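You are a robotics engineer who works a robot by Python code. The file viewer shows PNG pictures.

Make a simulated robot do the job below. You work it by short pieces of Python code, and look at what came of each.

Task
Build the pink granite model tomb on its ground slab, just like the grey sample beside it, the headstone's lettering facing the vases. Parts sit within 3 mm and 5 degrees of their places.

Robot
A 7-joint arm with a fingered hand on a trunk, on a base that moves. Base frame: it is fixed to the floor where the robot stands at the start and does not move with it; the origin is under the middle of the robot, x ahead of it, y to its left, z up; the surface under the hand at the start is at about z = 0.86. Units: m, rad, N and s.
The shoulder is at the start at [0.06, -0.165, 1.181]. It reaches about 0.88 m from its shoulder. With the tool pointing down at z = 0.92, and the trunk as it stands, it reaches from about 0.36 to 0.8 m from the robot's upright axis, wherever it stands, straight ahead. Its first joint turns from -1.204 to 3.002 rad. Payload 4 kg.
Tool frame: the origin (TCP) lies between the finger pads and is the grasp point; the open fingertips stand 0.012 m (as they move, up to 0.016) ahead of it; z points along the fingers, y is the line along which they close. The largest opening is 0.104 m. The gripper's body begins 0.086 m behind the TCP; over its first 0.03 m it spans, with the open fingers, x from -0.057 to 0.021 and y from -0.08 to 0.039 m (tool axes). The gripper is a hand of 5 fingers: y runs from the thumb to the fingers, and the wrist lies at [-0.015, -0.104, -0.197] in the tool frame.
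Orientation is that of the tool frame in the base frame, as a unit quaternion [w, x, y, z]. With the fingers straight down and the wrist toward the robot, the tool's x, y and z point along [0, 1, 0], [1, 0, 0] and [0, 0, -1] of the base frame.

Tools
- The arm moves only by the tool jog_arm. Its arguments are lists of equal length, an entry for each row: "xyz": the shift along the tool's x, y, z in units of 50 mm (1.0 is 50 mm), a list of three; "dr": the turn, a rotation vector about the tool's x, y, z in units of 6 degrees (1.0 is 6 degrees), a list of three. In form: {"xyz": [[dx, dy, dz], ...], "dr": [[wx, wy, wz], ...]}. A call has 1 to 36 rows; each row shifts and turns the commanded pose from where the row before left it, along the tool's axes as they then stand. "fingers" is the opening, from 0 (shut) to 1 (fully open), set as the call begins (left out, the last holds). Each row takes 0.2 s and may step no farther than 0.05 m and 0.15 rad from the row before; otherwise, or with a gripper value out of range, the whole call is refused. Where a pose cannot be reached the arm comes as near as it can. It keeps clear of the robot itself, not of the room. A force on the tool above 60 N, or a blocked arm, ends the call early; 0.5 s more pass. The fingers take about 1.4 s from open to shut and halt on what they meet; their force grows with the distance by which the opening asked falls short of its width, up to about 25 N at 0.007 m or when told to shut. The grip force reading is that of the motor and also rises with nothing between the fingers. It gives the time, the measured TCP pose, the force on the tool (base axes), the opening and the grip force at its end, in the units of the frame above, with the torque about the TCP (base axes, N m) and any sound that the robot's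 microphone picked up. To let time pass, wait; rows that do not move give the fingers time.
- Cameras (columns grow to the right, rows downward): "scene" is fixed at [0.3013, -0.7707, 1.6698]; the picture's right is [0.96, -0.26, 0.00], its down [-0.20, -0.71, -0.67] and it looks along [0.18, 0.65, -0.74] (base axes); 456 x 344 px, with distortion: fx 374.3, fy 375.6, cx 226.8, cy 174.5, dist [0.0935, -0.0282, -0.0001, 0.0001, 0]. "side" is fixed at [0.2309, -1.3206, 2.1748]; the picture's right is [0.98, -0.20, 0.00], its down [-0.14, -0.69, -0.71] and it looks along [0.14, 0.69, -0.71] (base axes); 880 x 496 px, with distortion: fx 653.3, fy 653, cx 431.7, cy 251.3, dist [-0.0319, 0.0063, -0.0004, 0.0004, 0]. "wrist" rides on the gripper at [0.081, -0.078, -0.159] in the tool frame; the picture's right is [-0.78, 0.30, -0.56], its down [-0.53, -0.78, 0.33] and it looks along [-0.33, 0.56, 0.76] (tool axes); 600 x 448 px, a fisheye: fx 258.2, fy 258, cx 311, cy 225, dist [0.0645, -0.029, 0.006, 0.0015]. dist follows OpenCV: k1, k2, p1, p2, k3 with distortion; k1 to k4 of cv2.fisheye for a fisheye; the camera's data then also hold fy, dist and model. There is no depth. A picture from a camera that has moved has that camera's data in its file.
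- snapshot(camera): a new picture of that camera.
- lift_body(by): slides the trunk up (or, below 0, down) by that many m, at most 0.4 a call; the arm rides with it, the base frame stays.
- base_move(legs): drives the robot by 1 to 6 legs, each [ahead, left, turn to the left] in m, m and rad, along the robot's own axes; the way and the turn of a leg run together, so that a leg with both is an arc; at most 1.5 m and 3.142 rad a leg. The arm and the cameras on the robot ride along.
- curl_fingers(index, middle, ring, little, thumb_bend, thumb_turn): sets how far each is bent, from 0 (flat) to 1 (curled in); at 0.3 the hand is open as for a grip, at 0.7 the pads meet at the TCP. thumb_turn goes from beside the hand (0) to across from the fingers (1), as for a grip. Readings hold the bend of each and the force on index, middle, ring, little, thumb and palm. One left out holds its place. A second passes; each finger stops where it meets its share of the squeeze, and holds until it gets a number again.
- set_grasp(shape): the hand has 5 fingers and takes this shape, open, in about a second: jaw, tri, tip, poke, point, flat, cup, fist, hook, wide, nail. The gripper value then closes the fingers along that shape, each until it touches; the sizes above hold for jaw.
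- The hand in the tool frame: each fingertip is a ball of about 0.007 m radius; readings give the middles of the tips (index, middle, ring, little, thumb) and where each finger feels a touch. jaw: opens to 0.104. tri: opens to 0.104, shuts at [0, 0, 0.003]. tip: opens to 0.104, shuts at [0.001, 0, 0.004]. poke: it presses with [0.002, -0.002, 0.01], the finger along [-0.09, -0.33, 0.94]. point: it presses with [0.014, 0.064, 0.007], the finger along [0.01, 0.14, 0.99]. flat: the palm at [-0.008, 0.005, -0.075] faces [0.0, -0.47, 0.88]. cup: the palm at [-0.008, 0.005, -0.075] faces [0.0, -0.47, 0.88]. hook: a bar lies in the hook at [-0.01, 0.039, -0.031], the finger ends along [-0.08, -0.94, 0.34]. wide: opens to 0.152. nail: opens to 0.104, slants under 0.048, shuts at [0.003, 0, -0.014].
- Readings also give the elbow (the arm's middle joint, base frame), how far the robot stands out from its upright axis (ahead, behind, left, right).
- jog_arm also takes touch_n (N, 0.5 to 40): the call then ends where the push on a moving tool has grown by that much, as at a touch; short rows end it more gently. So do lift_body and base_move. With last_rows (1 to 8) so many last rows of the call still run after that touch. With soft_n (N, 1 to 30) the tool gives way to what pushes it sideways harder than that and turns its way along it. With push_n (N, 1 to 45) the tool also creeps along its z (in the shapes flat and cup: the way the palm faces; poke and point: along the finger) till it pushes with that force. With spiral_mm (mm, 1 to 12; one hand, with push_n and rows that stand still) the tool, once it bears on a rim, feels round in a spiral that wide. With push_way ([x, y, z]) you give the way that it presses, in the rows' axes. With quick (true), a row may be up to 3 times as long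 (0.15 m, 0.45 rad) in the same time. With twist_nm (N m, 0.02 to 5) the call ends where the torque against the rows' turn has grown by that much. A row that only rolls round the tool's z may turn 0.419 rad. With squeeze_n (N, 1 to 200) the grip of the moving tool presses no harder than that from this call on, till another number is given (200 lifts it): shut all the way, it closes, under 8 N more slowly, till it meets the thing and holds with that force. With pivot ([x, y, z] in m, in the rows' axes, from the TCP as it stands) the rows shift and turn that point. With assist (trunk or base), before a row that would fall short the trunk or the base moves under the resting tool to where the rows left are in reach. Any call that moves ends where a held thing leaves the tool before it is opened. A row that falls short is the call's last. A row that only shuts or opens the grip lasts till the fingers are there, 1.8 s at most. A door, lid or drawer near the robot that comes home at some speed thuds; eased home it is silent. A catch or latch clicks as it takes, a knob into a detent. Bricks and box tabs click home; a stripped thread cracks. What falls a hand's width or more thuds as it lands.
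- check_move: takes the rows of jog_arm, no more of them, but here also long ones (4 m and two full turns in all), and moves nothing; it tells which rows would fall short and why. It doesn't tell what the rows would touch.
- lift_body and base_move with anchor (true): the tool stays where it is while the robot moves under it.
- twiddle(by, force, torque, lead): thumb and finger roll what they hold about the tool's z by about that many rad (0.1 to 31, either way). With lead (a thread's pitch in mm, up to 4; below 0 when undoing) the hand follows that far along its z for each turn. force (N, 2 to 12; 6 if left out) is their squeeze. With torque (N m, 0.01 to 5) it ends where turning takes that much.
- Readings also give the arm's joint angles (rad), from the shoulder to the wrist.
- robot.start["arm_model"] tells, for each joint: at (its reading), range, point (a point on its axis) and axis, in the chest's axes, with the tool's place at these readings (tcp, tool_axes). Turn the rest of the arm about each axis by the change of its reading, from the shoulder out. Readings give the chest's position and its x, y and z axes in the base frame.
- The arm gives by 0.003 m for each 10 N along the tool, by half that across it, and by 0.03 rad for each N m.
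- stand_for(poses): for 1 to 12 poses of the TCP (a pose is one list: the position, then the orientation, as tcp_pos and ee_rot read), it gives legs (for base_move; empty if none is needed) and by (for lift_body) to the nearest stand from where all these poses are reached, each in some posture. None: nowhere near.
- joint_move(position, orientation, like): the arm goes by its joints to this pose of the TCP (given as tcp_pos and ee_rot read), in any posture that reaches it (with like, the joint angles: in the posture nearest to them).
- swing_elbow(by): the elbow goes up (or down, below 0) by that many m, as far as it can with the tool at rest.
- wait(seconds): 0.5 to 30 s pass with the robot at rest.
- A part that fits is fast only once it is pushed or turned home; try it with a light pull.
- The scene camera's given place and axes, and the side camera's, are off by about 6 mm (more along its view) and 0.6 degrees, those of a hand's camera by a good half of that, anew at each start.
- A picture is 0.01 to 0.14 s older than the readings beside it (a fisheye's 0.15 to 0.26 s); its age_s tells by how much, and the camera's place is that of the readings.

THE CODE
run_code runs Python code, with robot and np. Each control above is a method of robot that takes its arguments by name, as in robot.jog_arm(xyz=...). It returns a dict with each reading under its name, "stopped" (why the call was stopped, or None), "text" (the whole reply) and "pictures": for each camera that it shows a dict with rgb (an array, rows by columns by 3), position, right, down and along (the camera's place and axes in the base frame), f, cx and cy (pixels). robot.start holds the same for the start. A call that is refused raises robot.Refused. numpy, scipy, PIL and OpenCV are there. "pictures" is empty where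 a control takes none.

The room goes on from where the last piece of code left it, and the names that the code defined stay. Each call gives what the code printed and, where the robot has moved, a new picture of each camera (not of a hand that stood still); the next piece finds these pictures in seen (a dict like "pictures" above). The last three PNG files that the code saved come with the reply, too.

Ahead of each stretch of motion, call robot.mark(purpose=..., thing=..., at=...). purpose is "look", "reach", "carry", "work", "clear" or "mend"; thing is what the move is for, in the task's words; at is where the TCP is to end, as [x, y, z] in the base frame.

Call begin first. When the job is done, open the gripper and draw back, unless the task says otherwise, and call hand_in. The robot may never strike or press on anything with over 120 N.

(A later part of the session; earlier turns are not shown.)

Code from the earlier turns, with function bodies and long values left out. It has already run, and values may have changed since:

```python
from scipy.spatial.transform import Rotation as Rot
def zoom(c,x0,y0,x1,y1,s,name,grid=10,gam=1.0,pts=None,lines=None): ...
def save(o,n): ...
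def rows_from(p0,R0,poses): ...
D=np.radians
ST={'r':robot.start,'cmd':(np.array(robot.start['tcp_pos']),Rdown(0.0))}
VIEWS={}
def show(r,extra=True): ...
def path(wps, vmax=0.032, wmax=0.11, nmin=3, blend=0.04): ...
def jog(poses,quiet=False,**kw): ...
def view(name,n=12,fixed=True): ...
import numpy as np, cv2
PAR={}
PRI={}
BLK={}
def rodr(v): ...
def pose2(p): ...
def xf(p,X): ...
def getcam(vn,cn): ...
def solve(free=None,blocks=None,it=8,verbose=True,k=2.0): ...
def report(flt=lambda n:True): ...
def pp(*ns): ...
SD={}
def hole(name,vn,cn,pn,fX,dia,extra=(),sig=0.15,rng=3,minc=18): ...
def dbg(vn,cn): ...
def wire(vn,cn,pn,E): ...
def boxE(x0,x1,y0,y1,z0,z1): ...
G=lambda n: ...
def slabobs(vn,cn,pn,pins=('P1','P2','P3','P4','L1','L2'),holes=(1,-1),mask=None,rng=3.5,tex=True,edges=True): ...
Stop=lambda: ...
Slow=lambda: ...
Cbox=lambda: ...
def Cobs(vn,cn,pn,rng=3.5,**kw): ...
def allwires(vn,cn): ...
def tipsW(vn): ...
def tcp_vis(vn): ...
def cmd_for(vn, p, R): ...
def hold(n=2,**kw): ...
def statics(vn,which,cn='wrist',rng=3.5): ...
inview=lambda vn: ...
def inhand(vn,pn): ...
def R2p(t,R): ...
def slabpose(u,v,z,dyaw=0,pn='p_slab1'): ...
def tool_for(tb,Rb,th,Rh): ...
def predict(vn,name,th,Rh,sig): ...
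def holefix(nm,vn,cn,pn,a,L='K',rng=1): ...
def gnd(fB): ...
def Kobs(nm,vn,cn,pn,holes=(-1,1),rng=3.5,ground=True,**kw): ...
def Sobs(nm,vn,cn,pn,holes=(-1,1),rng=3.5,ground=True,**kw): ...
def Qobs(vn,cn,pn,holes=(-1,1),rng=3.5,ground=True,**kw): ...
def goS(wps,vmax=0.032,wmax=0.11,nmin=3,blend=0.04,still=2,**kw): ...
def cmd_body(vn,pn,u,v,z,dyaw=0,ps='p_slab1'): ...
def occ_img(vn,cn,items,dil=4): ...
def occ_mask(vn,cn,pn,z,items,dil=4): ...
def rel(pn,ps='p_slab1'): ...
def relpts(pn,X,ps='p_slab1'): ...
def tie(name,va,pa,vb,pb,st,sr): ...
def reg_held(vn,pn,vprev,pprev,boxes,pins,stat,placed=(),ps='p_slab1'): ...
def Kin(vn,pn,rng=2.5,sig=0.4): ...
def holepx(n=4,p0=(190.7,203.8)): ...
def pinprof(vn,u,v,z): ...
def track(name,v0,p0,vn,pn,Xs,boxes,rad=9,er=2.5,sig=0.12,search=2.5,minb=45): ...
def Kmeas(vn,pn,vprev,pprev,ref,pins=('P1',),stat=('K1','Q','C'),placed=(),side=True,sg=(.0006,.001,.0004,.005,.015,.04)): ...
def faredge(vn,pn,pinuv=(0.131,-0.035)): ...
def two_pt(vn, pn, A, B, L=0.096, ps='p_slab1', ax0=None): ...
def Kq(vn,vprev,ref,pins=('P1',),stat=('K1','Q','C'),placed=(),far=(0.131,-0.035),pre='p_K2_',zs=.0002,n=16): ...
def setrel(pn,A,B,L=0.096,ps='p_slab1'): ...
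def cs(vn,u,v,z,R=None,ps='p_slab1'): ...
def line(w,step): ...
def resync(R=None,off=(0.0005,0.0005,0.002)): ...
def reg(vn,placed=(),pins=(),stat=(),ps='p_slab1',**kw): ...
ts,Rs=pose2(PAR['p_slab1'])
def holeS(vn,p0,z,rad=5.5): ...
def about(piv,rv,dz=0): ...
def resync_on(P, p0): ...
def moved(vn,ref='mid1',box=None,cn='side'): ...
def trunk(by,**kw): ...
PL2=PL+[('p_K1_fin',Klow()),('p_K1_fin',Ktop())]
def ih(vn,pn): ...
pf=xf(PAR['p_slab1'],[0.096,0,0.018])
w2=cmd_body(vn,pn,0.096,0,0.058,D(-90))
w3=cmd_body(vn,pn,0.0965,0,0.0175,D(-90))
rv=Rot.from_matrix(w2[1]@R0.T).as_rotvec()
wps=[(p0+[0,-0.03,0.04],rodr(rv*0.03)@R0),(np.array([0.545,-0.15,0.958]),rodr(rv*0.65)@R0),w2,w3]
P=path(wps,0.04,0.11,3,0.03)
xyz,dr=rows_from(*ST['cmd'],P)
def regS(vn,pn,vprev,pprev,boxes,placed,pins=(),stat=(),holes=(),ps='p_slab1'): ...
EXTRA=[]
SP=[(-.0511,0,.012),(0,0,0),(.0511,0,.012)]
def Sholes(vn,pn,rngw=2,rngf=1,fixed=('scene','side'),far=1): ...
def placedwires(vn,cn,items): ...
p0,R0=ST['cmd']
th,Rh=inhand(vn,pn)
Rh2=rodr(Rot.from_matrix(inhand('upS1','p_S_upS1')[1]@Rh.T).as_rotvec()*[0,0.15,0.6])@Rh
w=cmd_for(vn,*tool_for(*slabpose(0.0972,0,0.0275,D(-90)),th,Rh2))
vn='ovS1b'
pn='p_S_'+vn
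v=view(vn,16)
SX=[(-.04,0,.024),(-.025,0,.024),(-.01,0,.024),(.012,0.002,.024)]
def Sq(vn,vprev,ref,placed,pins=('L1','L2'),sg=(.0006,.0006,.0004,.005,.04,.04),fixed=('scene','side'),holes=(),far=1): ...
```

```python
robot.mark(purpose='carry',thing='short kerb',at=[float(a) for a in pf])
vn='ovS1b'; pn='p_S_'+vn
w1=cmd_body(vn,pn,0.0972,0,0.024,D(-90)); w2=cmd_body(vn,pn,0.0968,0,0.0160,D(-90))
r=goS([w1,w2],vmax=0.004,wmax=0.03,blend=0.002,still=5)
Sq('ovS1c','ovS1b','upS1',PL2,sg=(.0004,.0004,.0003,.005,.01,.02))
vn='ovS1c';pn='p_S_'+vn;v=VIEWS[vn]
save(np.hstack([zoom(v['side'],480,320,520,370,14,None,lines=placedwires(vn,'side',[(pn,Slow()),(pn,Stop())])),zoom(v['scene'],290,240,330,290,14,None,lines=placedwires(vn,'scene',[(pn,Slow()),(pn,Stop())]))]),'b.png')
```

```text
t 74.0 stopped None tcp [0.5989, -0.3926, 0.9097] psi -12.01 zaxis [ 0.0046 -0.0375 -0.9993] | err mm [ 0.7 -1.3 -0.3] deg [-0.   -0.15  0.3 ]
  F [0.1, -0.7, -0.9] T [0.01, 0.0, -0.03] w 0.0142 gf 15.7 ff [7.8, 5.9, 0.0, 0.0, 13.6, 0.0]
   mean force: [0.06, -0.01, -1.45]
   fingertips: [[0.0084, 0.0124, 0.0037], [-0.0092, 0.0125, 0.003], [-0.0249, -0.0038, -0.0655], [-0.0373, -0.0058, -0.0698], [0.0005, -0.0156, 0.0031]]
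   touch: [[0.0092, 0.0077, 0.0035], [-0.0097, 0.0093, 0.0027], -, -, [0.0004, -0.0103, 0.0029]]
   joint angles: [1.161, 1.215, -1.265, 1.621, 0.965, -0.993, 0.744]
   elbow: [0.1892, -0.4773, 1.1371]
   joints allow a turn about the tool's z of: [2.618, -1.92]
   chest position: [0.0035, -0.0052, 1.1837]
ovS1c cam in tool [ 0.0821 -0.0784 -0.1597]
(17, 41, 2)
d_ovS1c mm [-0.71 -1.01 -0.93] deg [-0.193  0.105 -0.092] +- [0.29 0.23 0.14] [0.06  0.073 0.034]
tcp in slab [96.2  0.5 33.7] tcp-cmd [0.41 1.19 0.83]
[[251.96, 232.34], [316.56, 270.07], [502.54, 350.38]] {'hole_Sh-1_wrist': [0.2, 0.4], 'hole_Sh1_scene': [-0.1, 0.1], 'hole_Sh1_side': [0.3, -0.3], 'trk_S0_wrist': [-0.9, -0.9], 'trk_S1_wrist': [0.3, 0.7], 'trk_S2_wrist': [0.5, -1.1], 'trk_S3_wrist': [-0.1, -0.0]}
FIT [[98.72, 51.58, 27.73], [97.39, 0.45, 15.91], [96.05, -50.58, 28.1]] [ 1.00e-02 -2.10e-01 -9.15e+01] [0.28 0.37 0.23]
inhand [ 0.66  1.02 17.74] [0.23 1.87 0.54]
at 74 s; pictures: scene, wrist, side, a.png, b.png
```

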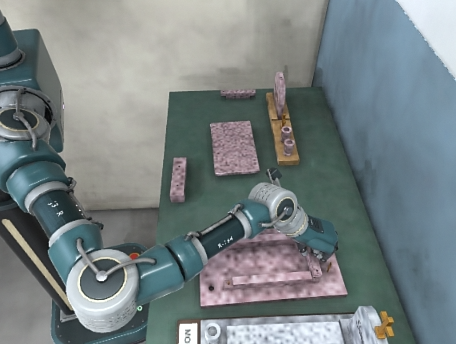

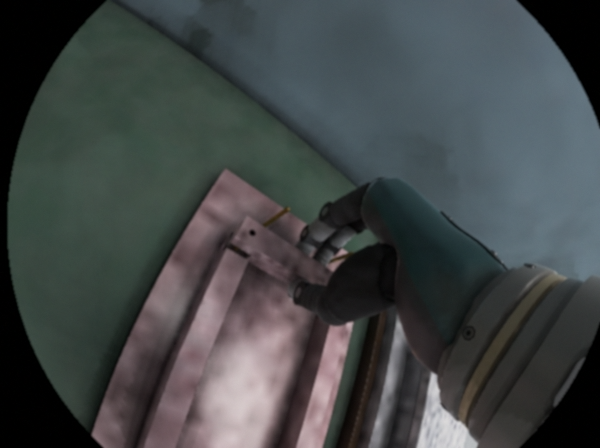

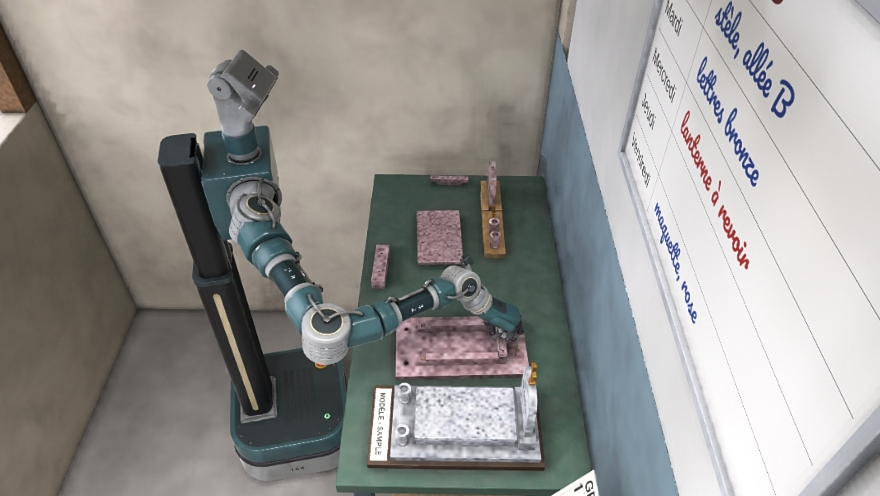

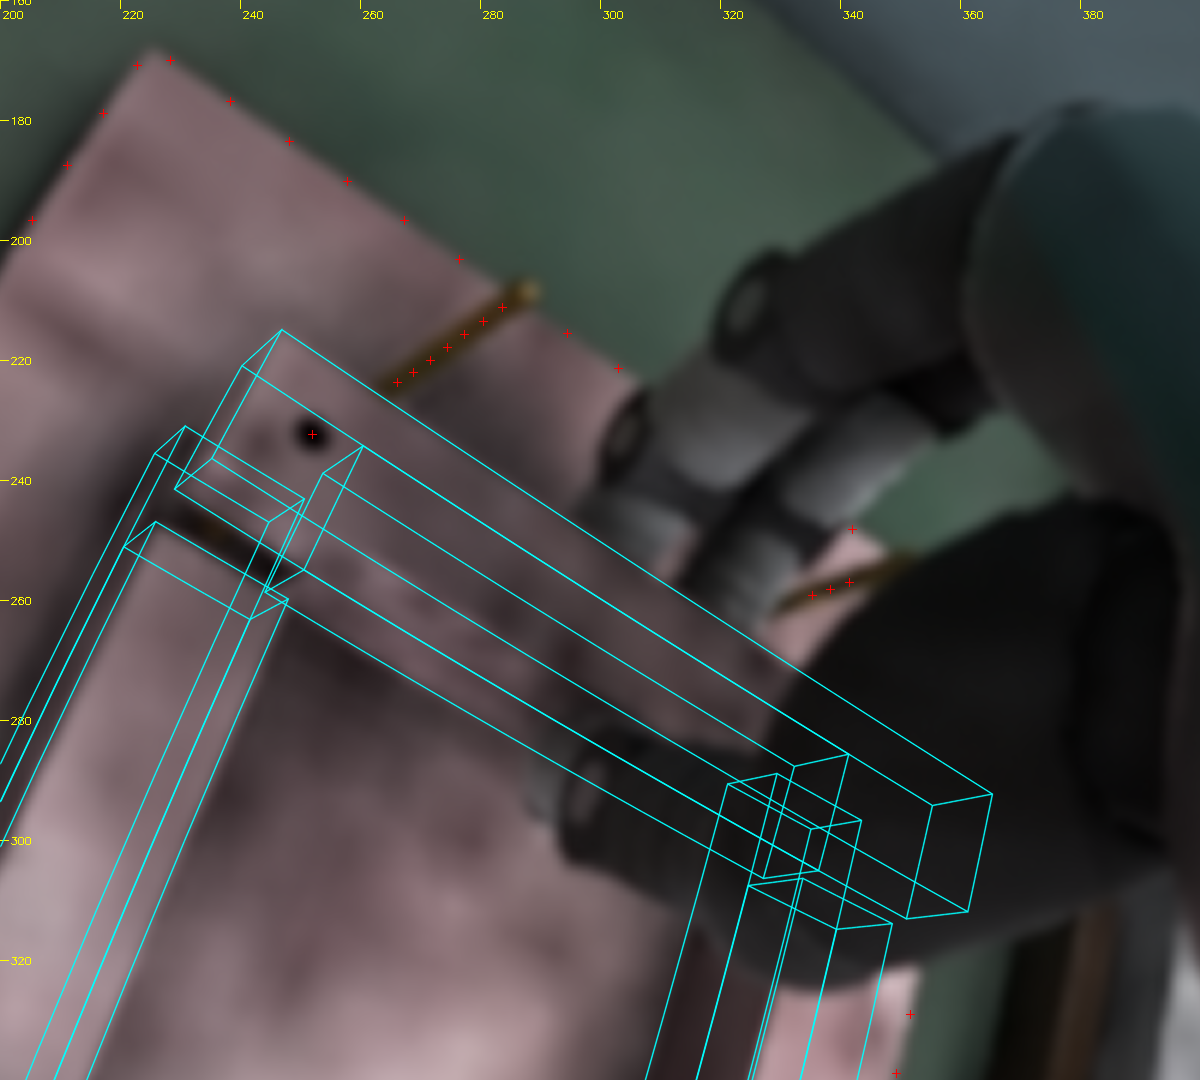

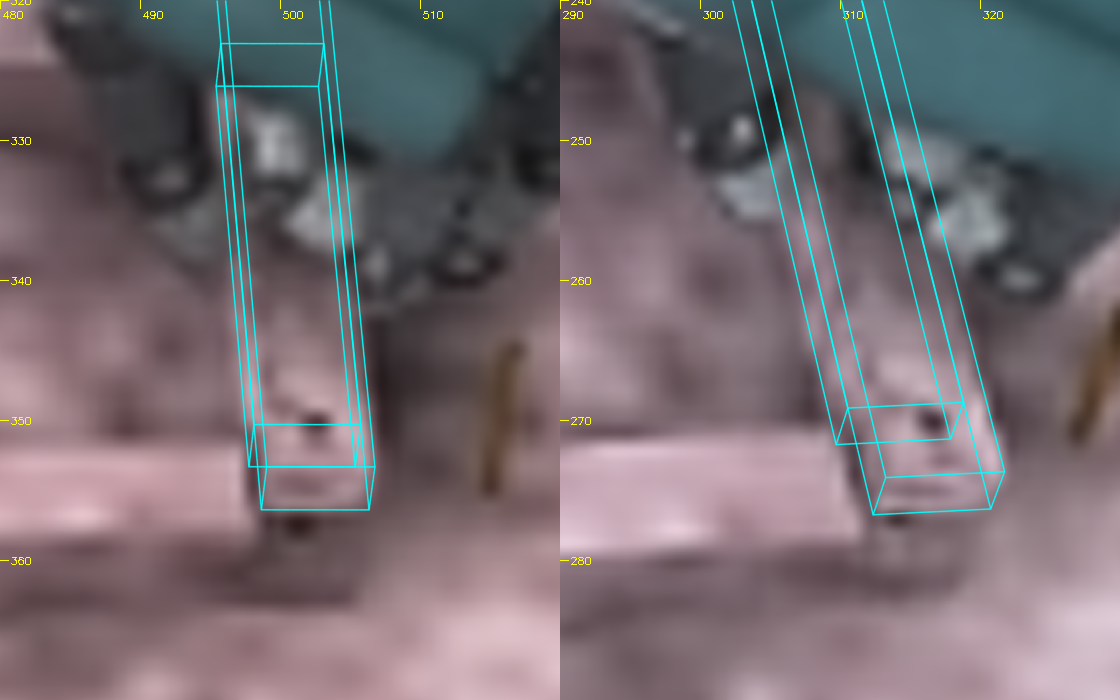

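```python
w=cmd_body(vn,pn,0.0965,-0.0001,0.0145,D(-90))
r=goS([w],vmax=0.003,wmax=0.02,still=5)
Sq('ovS1d','ovS1c','upS1',PL2,sg=(.0004,.0004,.0003,.005,.01,.02))
```

```text
t 75.9 stopped None tcp [0.597, -0.3934, 0.9074] psi -10.86 zaxis [ 0.0024 -0.0343 -0.9994] | err mm [-0.3 -1.6 -1.2] deg [-0.03  0.04 -0.05]
  F [-0.4, 0.5, -1.7] T [0.03, 0.0, -0.02] w 0.0142 gf 15.7 ff [7.7, 6.0, 0.0, 0.0, 13.5, 0.1]
   mean force: [-0.13, -0.22, -1.29]
   fingertips: [[0.0084, 0.0124, 0.0037], [-0.0092, 0.0125, 0.003], [-0.0249, -0.0038, -0.0655], [-0.0373, -0.0058, -0.0698], [0.0005, -0.0156, 0.0031]]
   touch: [[0.0089, 0.0086, 0.0038], [-0.0084, 0.0088, 0.0033], -, -, [0.0002, -0.0107, 0.0027]]
   joint angles: [1.155, 1.22, -1.265, 1.618, 0.983, -0.977, 0.716]
   elbow: [0.1869, -0.4784, 1.1326]
   joints allow a turn about the tool's z of: [2.618, -1.92]
   chest position: [0.0035, -0.0052, 1.1837]
ovS1d cam in tool [ 0.0827 -0.0789 -0.1592]
(17, 41, 2)
d_ovS1d mm [-0.25 -1.3  -1.09] deg [-0.119  0.144 -0.095] +- [0.28 0.22 0.13] [0.058 0.07  0.035]
tcp in slab [94.2 -0.6 31.6] tcp-cmd [-0.79  1.02  0.15]
[[251.91, 233.34], [316.54, 271.06], [502.52, 351.38]] {'hole_Sh-1_wrist': [0.0, 0.2], 'hole_Sh1_scene': [-0.5, 0.3], 'hole_Sh1_side': [-0.0, -0.3], 'trk_S0_wrist': [-1.0, -0.8], 'trk_S1_wrist': [-0.3, 0.9], 'trk_S2_wrist': [1.3, -2.5], 'trk_S3_wrist': [-0.5, 0.3]}
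FIT [[94.98, 50.42, 25.81], [95.39, -0.68, 13.83], [95.86, -51.78, 25.84]] [-1.700e-01 -2.000e-02 -8.951e+01] [0.28 0.36 0.22]
inhand [ 0.52  1.1  17.74] [1.14 2.03 0.52]
at 76 s; pictures: scene, wrist, side, a.png
```

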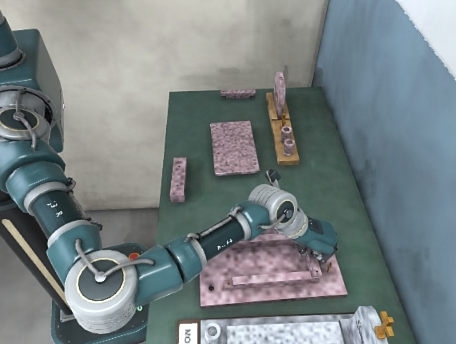

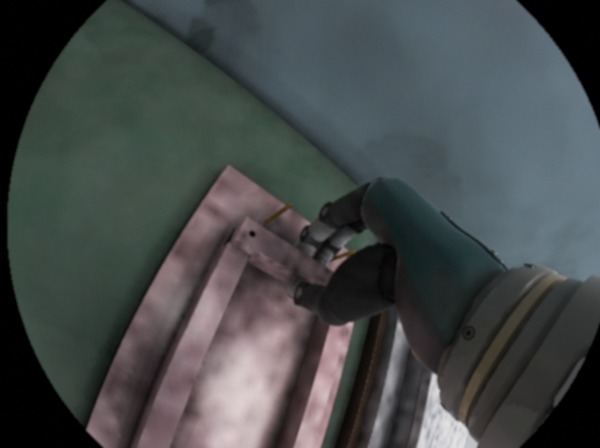

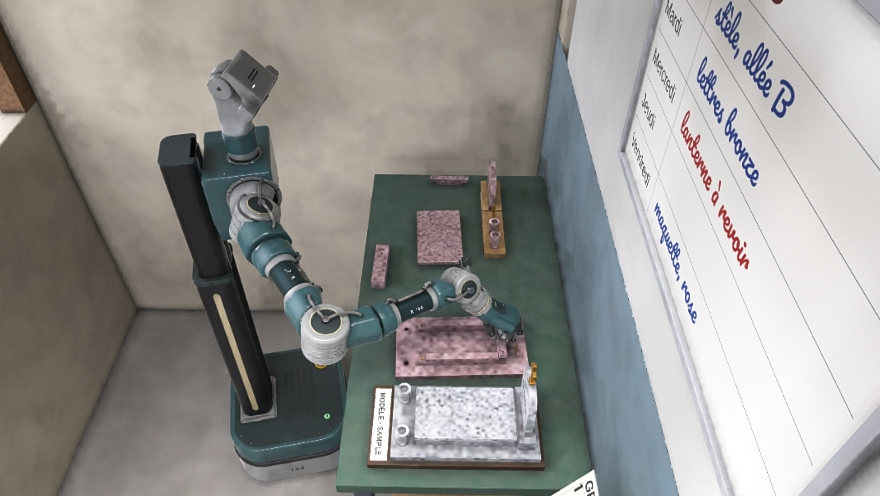

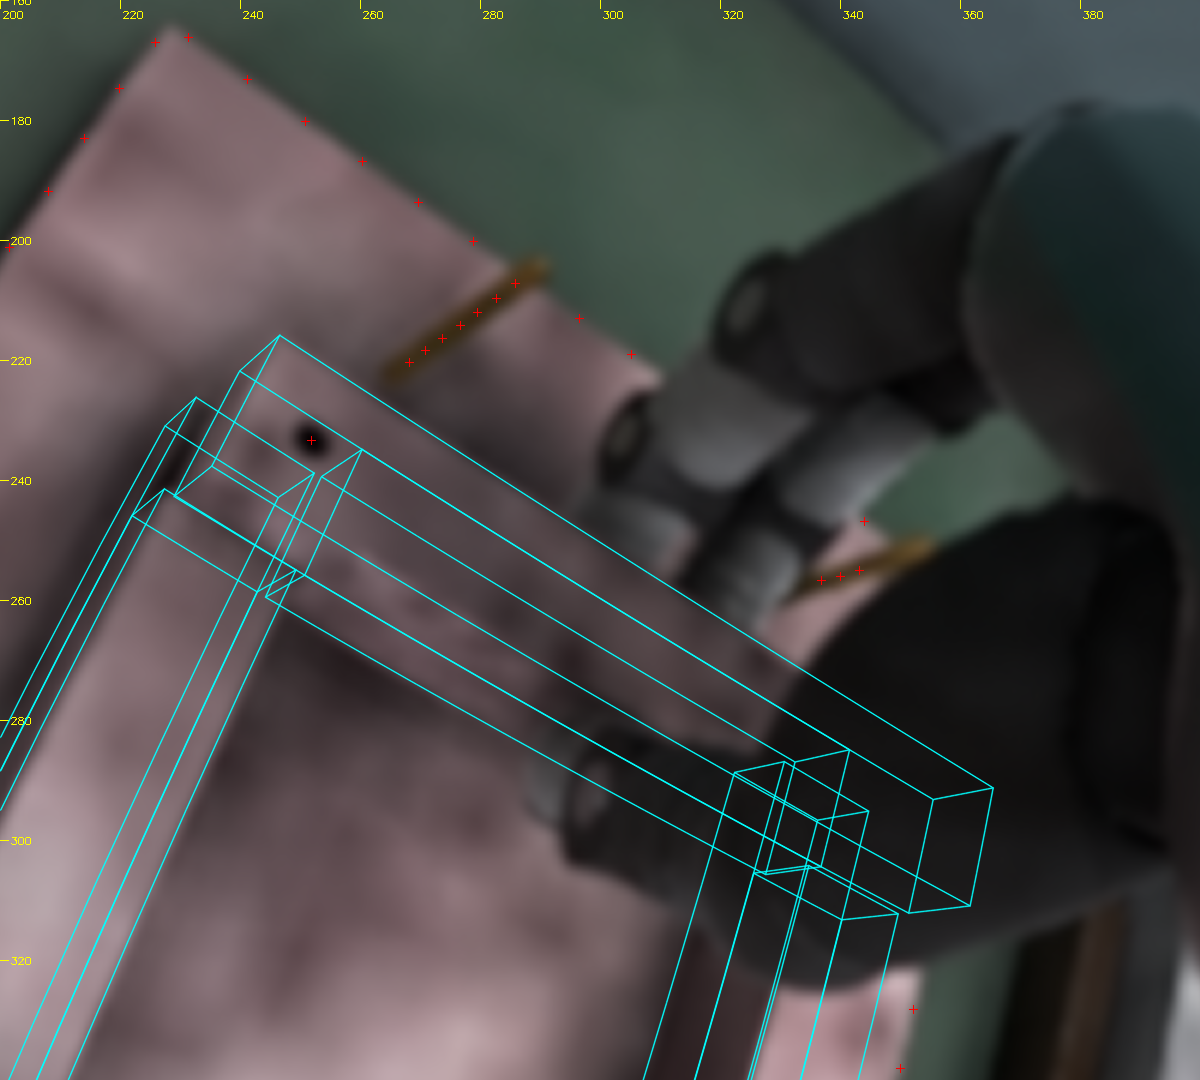

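```python
vn='ovS1d';pn='p_S_'+vn
w=cmd_body(vn,pn,0.0963,-0.0001,0.0140,D(-89.9))
r=goS([w],vmax=0.003,wmax=0.02,nmin=2,still=5)
Sq('ovS1e','ovS1d','upS1',PL2,sg=(.0004,.0004,.0003,.005,.01,.02))
```

```text
t 77.6 stopped None tcp [0.5974, -0.3931, 0.9071] psi -10.86 zaxis [ 0.0024 -0.0343 -0.9994] | err mm [-0.8 -1.8 -1.6] deg [-0.02  0.2   0.34]
  F [-0.4, -0.5, -0.6] T [-0.03, -0.01, -0.03] w 0.0143 gf 15.5 ff [8.0, 5.8, 0.0, 0.0, 13.7, 0.0]
   mean force: [-0.05, -0.29, -1.11]
   fingertips: [[0.0084, 0.0124, 0.0037], [-0.0092, 0.0125, 0.003], [-0.0249, -0.0038, -0.0655], [-0.0373, -0.0058, -0.0698], [0.0005, -0.0156, 0.0031]]
   touch: [[0.0092, 0.0083, 0.0032], [-0.0092, 0.0096, 0.0028], -, -, [0.0, -0.0098, 0.0037]]
   joint angles: [1.155, 1.218, -1.265, 1.618, 0.983, -0.977, 0.716]
   elbow: [0.1869, -0.4784, 1.1326]
   joints allow a turn about the tool's z of: [2.618, -1.92]
   chest position: [0.0035, -0.0052, 1.1837]
ovS1e cam in tool [ 0.0826 -0.0789 -0.1592]
(17, 41, 2)
d_ovS1e mm [-0.27 -1.37 -1.11] deg [-0.108  0.139 -0.096] +- [0.28 0.22 0.13] [0.058 0.07  0.034]
tcp in slab [94.6 -0.2 31.3] tcp-cmd [-1.27  0.89 -0.3 ]
<string>:131: RuntimeWarning: invalid value encountered in divide
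[[251.91, 233.34], [316.6, 270.96], [502.57, 351.37]] {'hole_Sh-1_wrist': [0.2, 0.2], 'hole_Sh1_scene': [-0.3, 0.4], 'hole_Sh1_side': [0.4, -0.5], 'trk_S0_wrist': [-1.5, -1.1], 'trk_S1_wrist': [-0.5, 1.1], 'trk_S2_wrist': [1.3, -2.5], 'trk_S3_wrist': [-0.7, 0.3]}
FIT [[95.4, 50.77, 25.54], [95.78, -0.33, 13.55], [96.21, -51.43, 25.55]] [-1.500e-01 -1.000e-02 -8.954e+01] [0.28 0.36 0.23]
inhand [ 0.5   1.07 17.74] [1.08 2.03 0.51]
at 78 s; pictures: scene, wrist, side, a.png
```

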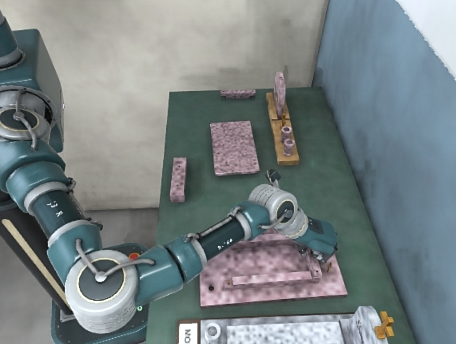

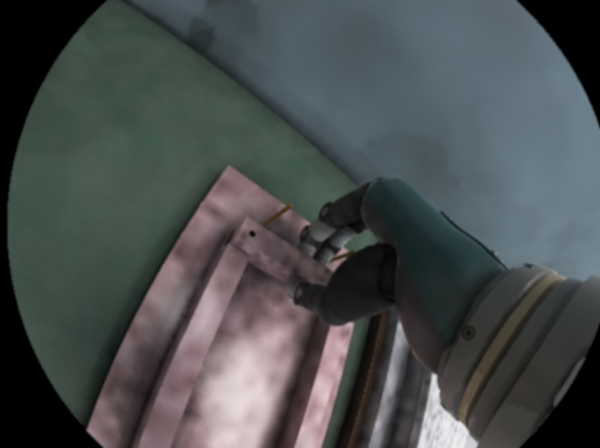

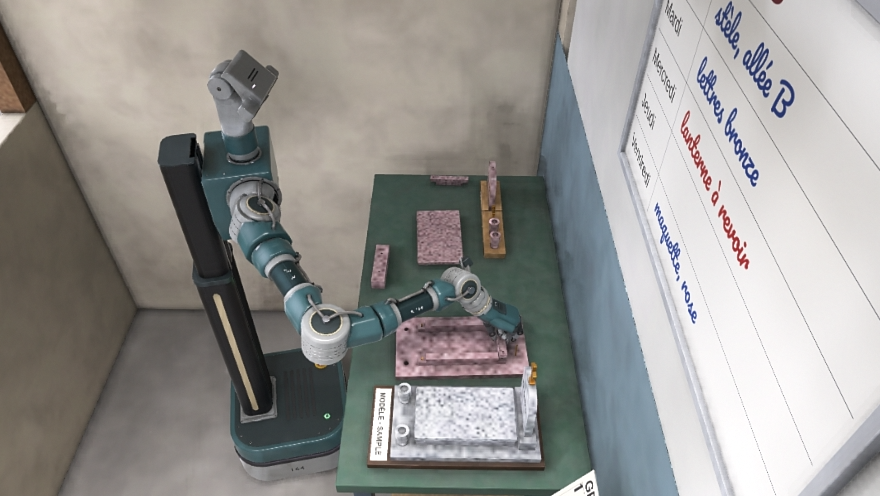

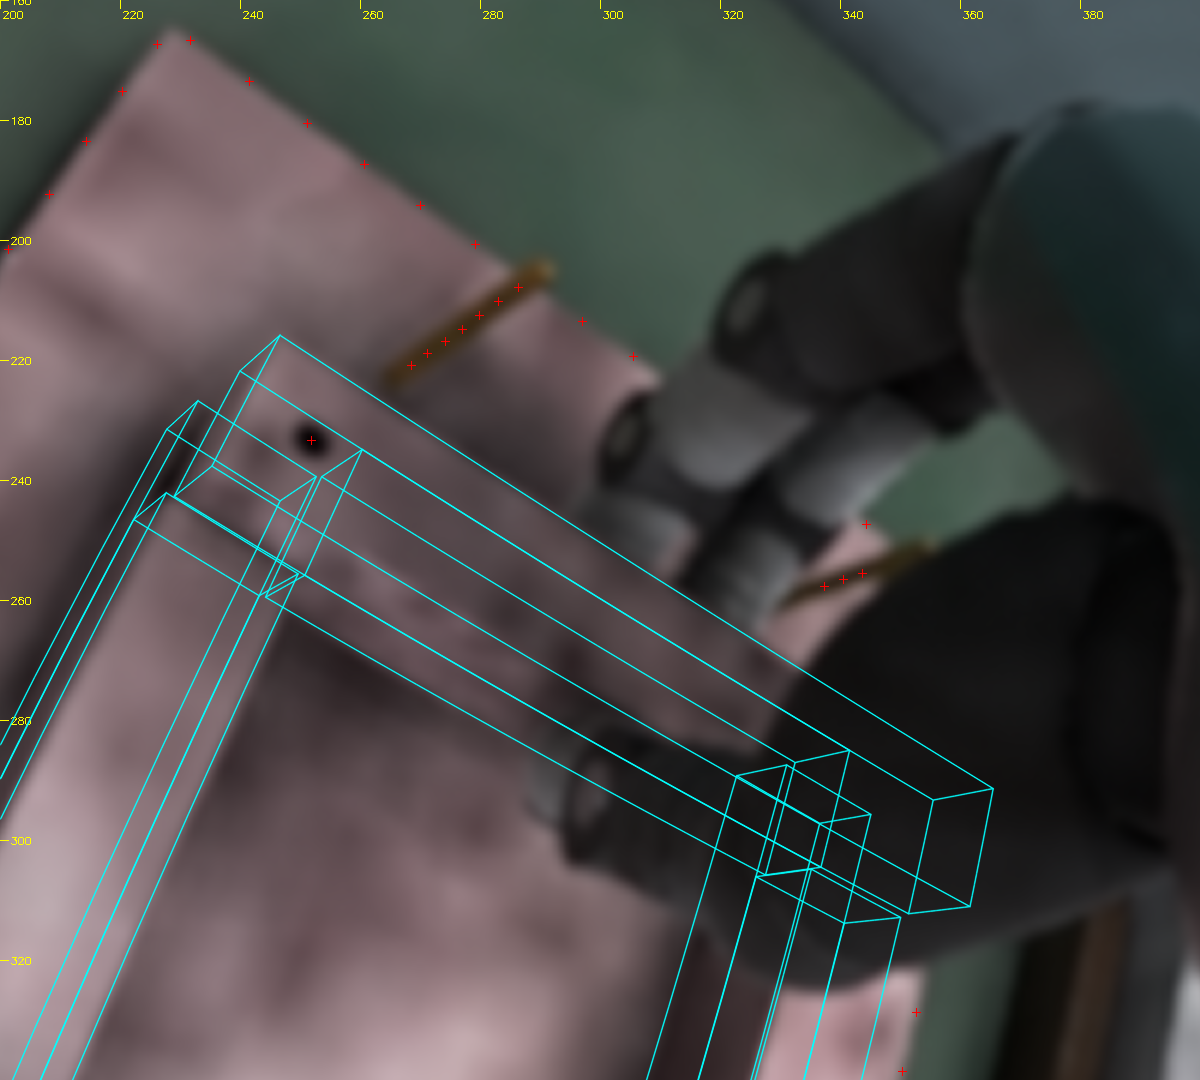

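```python
p0,R0=ST['cmd']; ua=Rs[:,0]; va=Rs[:,1]
P=[(p0+ua*0.0006+va*0.0001-[0,0,0.0003],R0)]+[(p0+ua*(0.0006 if i<4 else 0.0002)+va*0.0001-[0,0,0.0003+0.0018*i],R0) for i in range(1,9)]
r=jog(P,touch_n=3)
ZOFF=-0.001
if r['stopped']: resync_on(P,(p0,R0))
r=robot.wait(seconds=0.5); ST['r']=r; show(r,False)
Sq('dnS1','ovS1e','upS1',PL2,sg=(.0006,.0006,.0005,.005,.03,.02))
```

```text
t 79.1 stopped stopped in row 5: the force on the tool changed by as much as was asked; the commanded pose now lies on the row's line, as far along as the tool got tcp [0.6003, -0.3929, 0.9044] psi -10.95 zaxis [ 8.000e-04 -3.560e-02 -9.994e-01] | err mm [ 1.9 -1.6 10.4] deg [-0.09  0.29  0.25]
  F [-0.2, 0.8, -1.4] T [-0.05, 0.01, 0.01] w 0.0148 gf 14.5 ff [7.4, 5.7, 0.0, 0.0, 13.1, 0.0]
   fingertips: [[0.0084, 0.0116, 0.0027], [-0.0076, 0.0146, 0.0025], [-0.0249, -0.0038, -0.0655], [-0.0373, -0.0058, -0.0698], [0.0005, -0.0156, 0.0031]]
   touch: [[0.0077, 0.0076, 0.0032], [-0.008, 0.0094, 0.0026], -, -, [0.0008, -0.0103, 0.0038]]
   joint angles: [1.152, 1.211, -1.264, 1.606, 0.981, -0.974, 0.71]
   elbow: [0.1865, -0.4766, 1.1355]
   joints allow a turn about the tool's z of: [2.618, -1.92]
   chest position: [0.0033, -0.0052, 1.1837]
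   stopped in row 5: the force on the tool changed by as much as was asked; the commanded pose now lies on the row's line, as far along as the tool got
t 79.6 stopped None tcp [0.599, -0.3945, 0.9047] psi -10.95 zaxis [ 8.000e-04 -3.560e-02 -9.994e-01] | err mm [ 0.2 -3.1 -0.7] deg [-0.09  0.29  0.25]
  F [0.0, -1.1, -0.6] T [-0.01, 0.01, 0.01] w 0.0142 gf 15.7 ff [8.1, 6.2, 0.0, 0.1, 14.3, 0.0]
dnS1 cam in tool [ 0.083  -0.0779 -0.16  ]
(16, 42, 2)
d_dnS1 mm [-1.29 -0.46 -1.78] deg [-0.104 -0.01  -0.1  ] +- [0.28 0.22 0.13] [0.058 0.071 0.034]
tcp in slab [96.4  0.  29.2] tcp-cmd [-0.08  0.77  0.9 ]
[[251.66, 234.0], [317.45, 271.43], [503.43, 351.96]] {'hole_Sh-1_wrist': [0.3, 0.3], 'hole_Sh1_scene': [-0.2, -0.2], 'hole_Sh1_side': [0.5, -0.9], 'trk_S0_wrist': [0.1, -1.1], 'trk_S1_wrist': [-0.7, 0.8], 'trk_S2_wrist': [0.4, -2.3], 'trk_S3_wrist': [-0.7, 0.8]}
FIT [[96.7, 50.88, 23.27], [97.58, -0.22, 11.28], [98.53, -51.31, 23.29]] [-1.800e-01 -1.000e-02 -8.897e+01] [0.28 0.57 0.3 ]
inhand [ 0.43  1.09 17.89] [1.62 2.05 0.49]
at 80 s; pictures: scene, wrist, side, a.png
```

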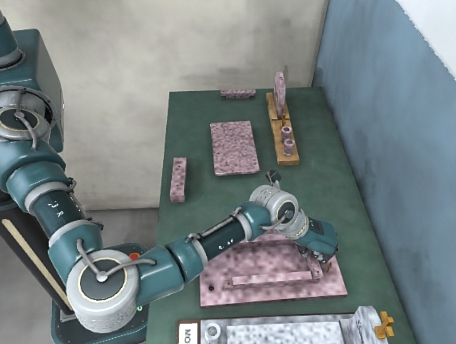

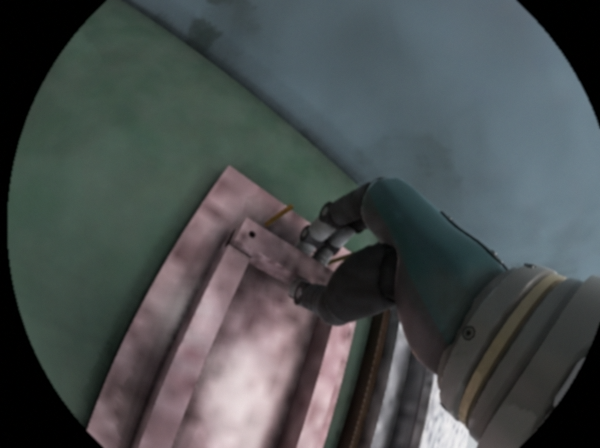

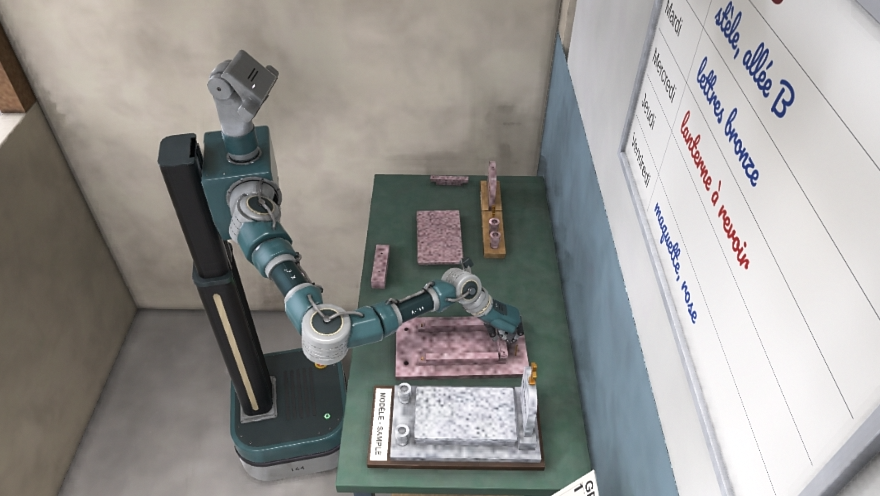

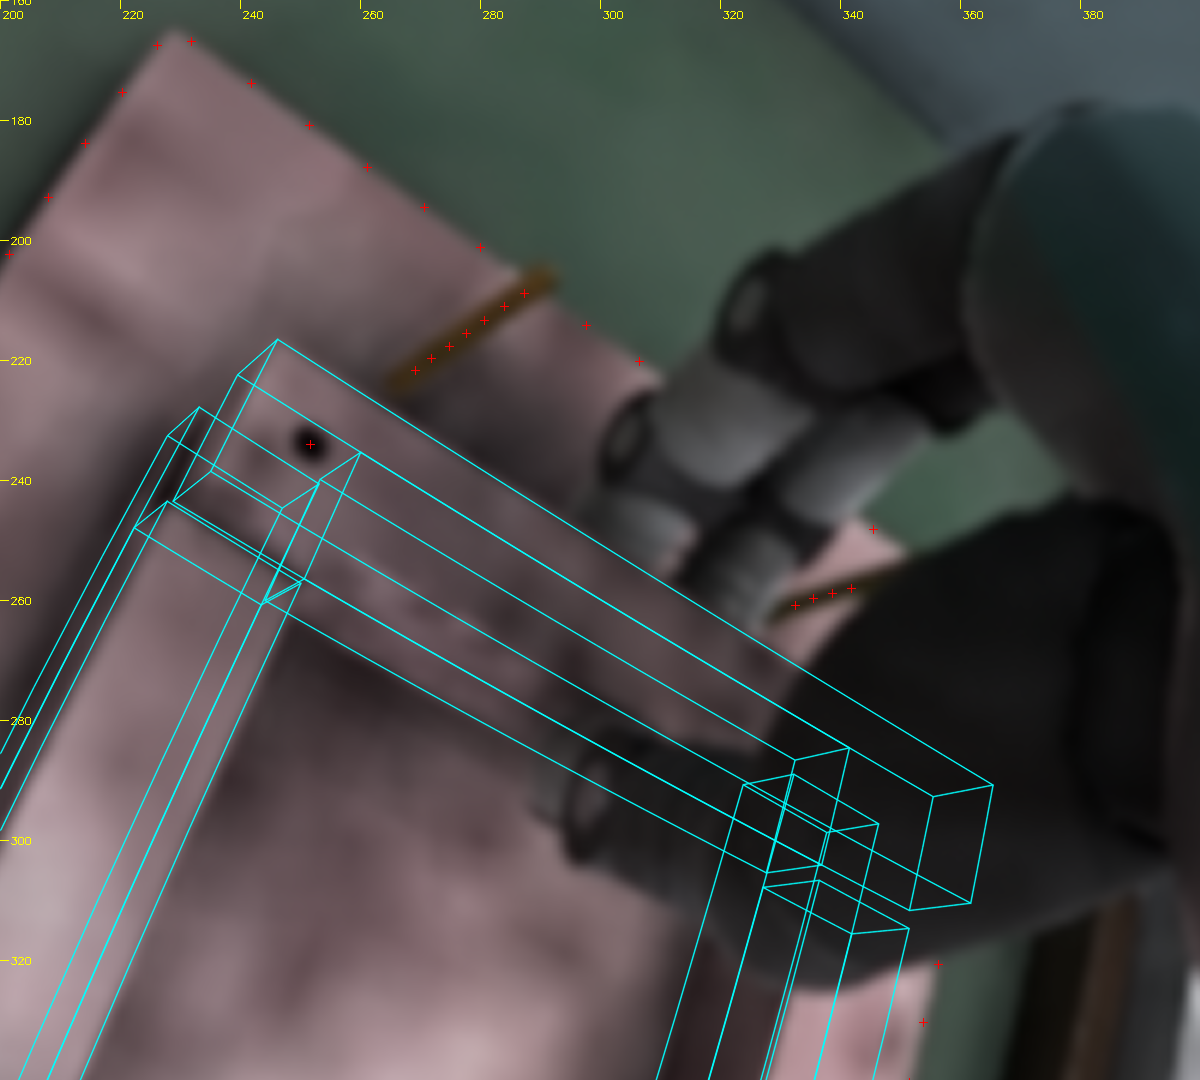

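```python
p0,R0=ST['cmd']; R1=rodr([0,0,D(-0.8)])@R0
P=[(p0-ua*0.001-[0,0,0.0002],rodr([0,0,D(-0.4)])@R0),(p0-ua*0.002-[0,0,0.0004],R1),(p0-ua*0.0022-[0,0,0.0006],R1)]+[(p0-ua*0.002-[0,0,0.0006+0.0017*i],R1) for i in range(1,8)]
r=jog(P,touch_n=5)
if r['stopped']: resync_on(P,(p0,R0))
r=robot.wait(seconds=0.5); ST['r']=r; show(r,False)
Sq('dnS1b','dnS1','upS1',PL2,sg=(.0006,.0006,.0005,.005,.03,.02))
```

```text
t 81.9 stopped stopped in row 9: the force on the tool changed by as much as was asked; the commanded pose now lies on the row's line, as far along as the tool got tcp [0.5983, -0.3921, 0.9006] psi -11.92 zaxis [ 0.0037 -0.0331 -0.9994] | err mm [ 1.5 -1.1  7.7] deg [0.06 0.1  0.09]
  F [-0.1, 0.8, 1.0] T [-0.07, 0.01, -0.02] w 0.0137 gf 15.7 ff [7.4, 6.4, 0.0, 0.0, 13.7, 0.0]
   fingertips: [[0.0091, 0.0118, 0.0038], [-0.0076, 0.0125, 0.0031], [-0.0249, -0.0038, -0.0655], [-0.0373, -0.0058, -0.0698], [0.0004, -0.0157, 0.0033]]
   touch: [[0.0077, 0.0077, 0.0039], [-0.008, 0.0075, 0.0025], -, -, [-0.0003, -0.0103, 0.0036]]
   joint angles: [1.14, 1.211, -1.264, 1.613, 0.962, -0.976, 0.742]
   elbow: [0.19, -0.4748, 1.1308]
   joints allow a turn about the tool's z of: [2.618, -1.92]
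   chest position: [0.0032, -0.0048, 1.1837]
   stopped in row 9: the force on the tool changed by as much as was asked; the commanded pose now lies on the row's line, as far along as the tool got
t 82.4 stopped None tcp [0.5983, -0.3919, 0.9008] psi -11.92 zaxis [ 0.0037 -0.0331 -0.9994] | err mm [ 1.5 -0.9 -0.8] deg [0.06 0.1  0.09]
  F [0.9, 1.0, 1.6] T [-0.07, 0.02, 0.04] w 0.0133 gf 13.7 ff [6.7, 5.8, 0.0, 0.0, 12.5, 0.1]
dnS1b cam in tool [ 0.0822 -0.0788 -0.16  ]
(14, 41, 2)
d_dnS1b mm [-0.61 -0.44 -0.6 ] deg [-0.078  0.125 -0.047] +- [0.29 0.22 0.13] [0.058 0.074 0.034]
tcp in slab [94.7  0.3 24.8] tcp-cmd [0.33 1.04 0.37]
[[247.63, 235.21], [315.63, 270.41], [501.87, 351.08]] {'hole_Sh-1_wrist': [-1.0, 0.0], 'hole_Sh1_scene': [-0.3, 1.5], 'hole_Sh1_side': [0.6, 0.5], 'trk_S0_wrist': [1.3, -1.4], 'trk_S1_wrist': [1.3, 0.7], 'trk_S2_wrist': [1.5, -1.2], 'trk_S3_wrist': [-1.3, 0.1]}
FIT [[95.36, 51.73, 15.52], [95.22, -0.12, 7.34], [95.11, -50.19, 23.1]] [-6.000e-02 -4.250e+00 -9.015e+01] [0.28 0.63 0.32]
inhand [ 0.16  0.38 17.49] [ 1.5  -2.27  0.42]
at 82 s; pictures: scene, wrist, side, a.png
```

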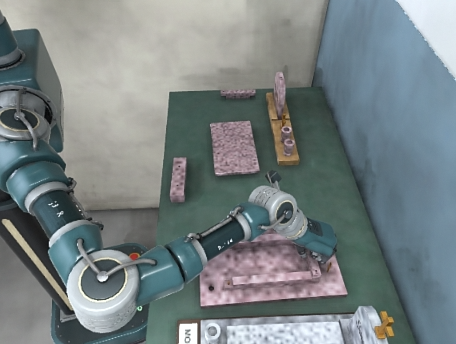

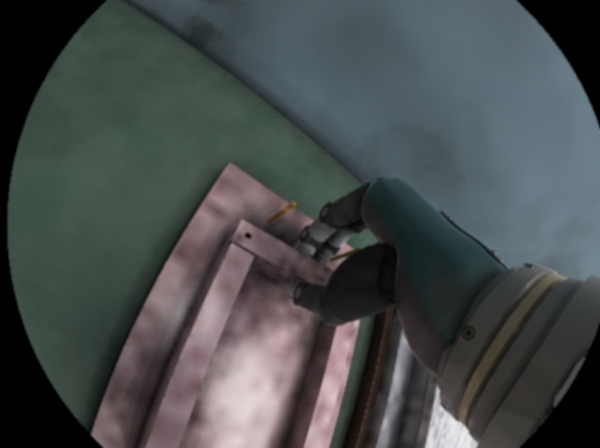

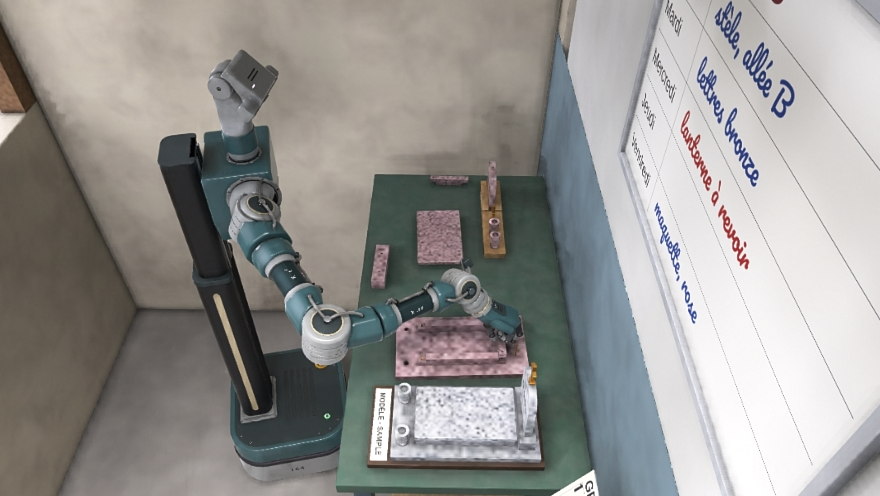

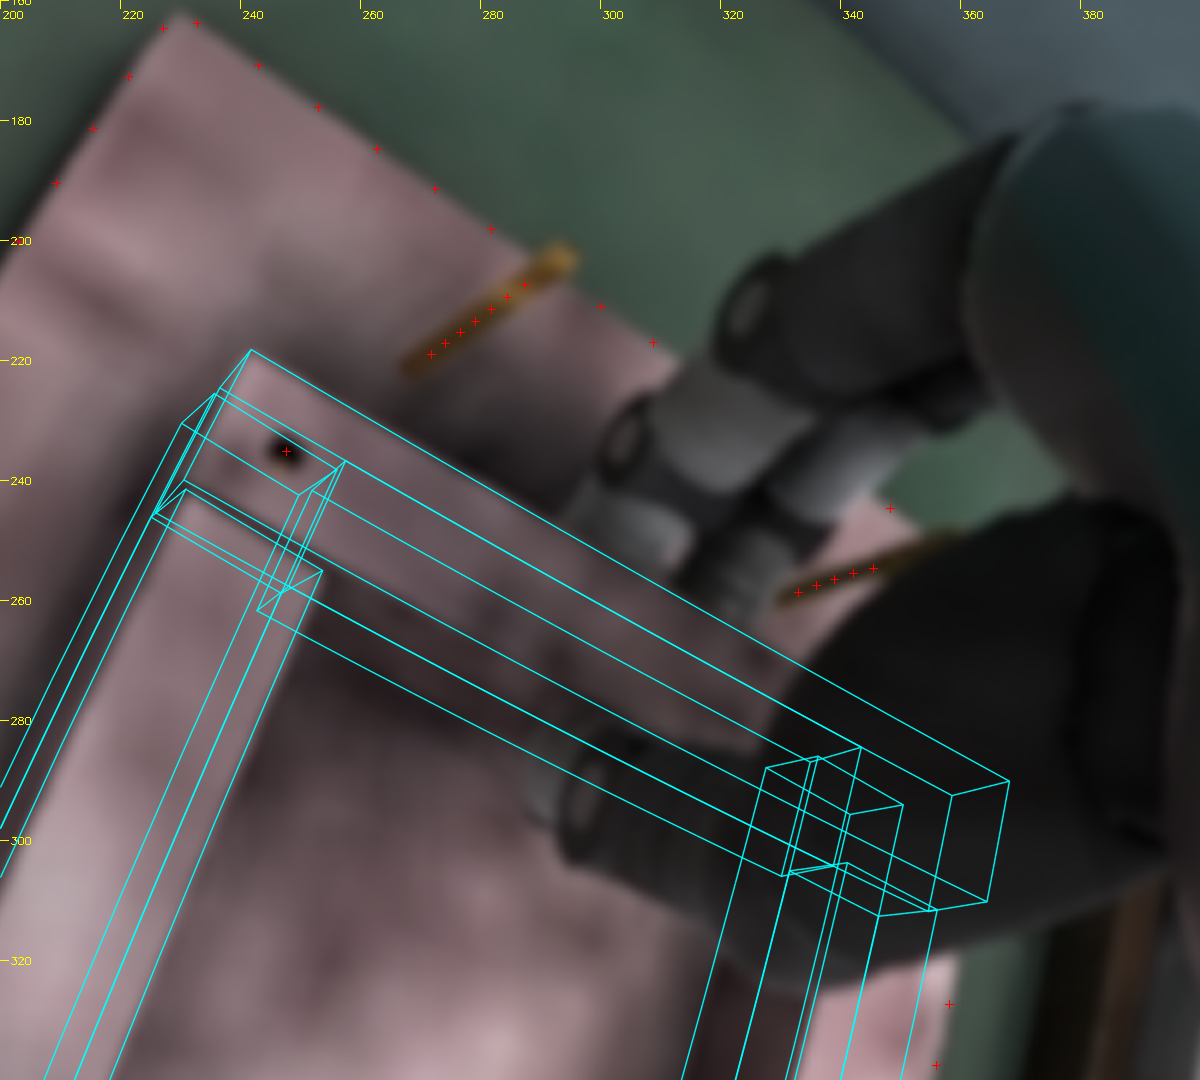

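```python
p0,R0=ST['cmd']
P=[(p0+ua*0.0011*f+va*0.0008*f,rodr([0,0,D(1.2)*f])@R0) for f in(0.3,0.6,0.85,1,1,1,1,1)]
r=jog(P)
Sq('dnS1c','dnS1b','upS1',PL2,sg=(.0006,.0006,.0005,.005,.06,.02))
```

```text
t 84.1 stopped None tcp [0.6001, -0.393, 0.9005] psi -10.96 zaxis [-4.000e-04 -3.410e-02 -9.994e-01] | err mm [ 2.  -2.6 -1.1] deg [-0.01  0.36 -0.15]
  F [0.4, 0.4, 0.2] T [-0.06, 0.05, 0.04] w 0.0145 gf 16.5 ff [8.2, 6.8, 0.0, 0.1, 15.5, 0.0]
   mean force: [-0.42, 0.44, -0.16]
   fingertips: [[0.0083, 0.0118, 0.0026], [-0.0096, 0.0128, 0.0031], [-0.0249, -0.0038, -0.0655], [-0.0373, -0.0058, -0.0698], [0.0004, -0.0157, 0.0033]]
   touch: [[0.0097, 0.0078, 0.0035], [-0.0094, 0.008, 0.0029], -, -, [0.0001, -0.0102, 0.0029]]
   joint angles: [1.143, 1.208, -1.262, 1.602, 0.976, -0.97, 0.716]
   elbow: [0.1876, -0.4757, 1.1308]
   joints allow a turn about the tool's z of: [2.618, -1.92]
   chest position: [0.0032, -0.0051, 1.1837]
dnS1c cam in tool [ 0.0824 -0.0797 -0.1597]
(15, 42, 2)
d_dnS1c mm [-1.11 -1.06 -1.24] deg [-0.123  0.086 -0.067] +- [0.28 0.22 0.13] [0.057 0.072 0.033]
tcp in slab [96.   0.5 24.8] tcp-cmd [0.34 0.37 0.38]
[[248.08, 235.54], [316.86, 270.36], [503.12, 351.11]] {'hole_Sh-1_wrist': [-0.9, 0.3], 'hole_Sh1_scene': [-0.6, 1.2], 'hole_Sh1_side': [-0.4, -0.1], 'trk_S0_wrist': [0.9, -0.8], 'trk_S1_wrist': [1.6, 0.3], 'trk_S2_wrist': [1.4, -0.8], 'trk_S3_wrist': [-1.1, -0.6]}
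FIT [[95.65, 51.46, 15.49], [96.55, -0.42, 7.56], [97.52, -50.41, 23.56]] [ -0.23  -4.53 -88.95] [0.28 0.66 0.33]
inhand [-0.26  0.53 17.3 ] [ 1.76 -2.38  0.42]
at 84 s; pictures: scene, wrist, side, a.png
```

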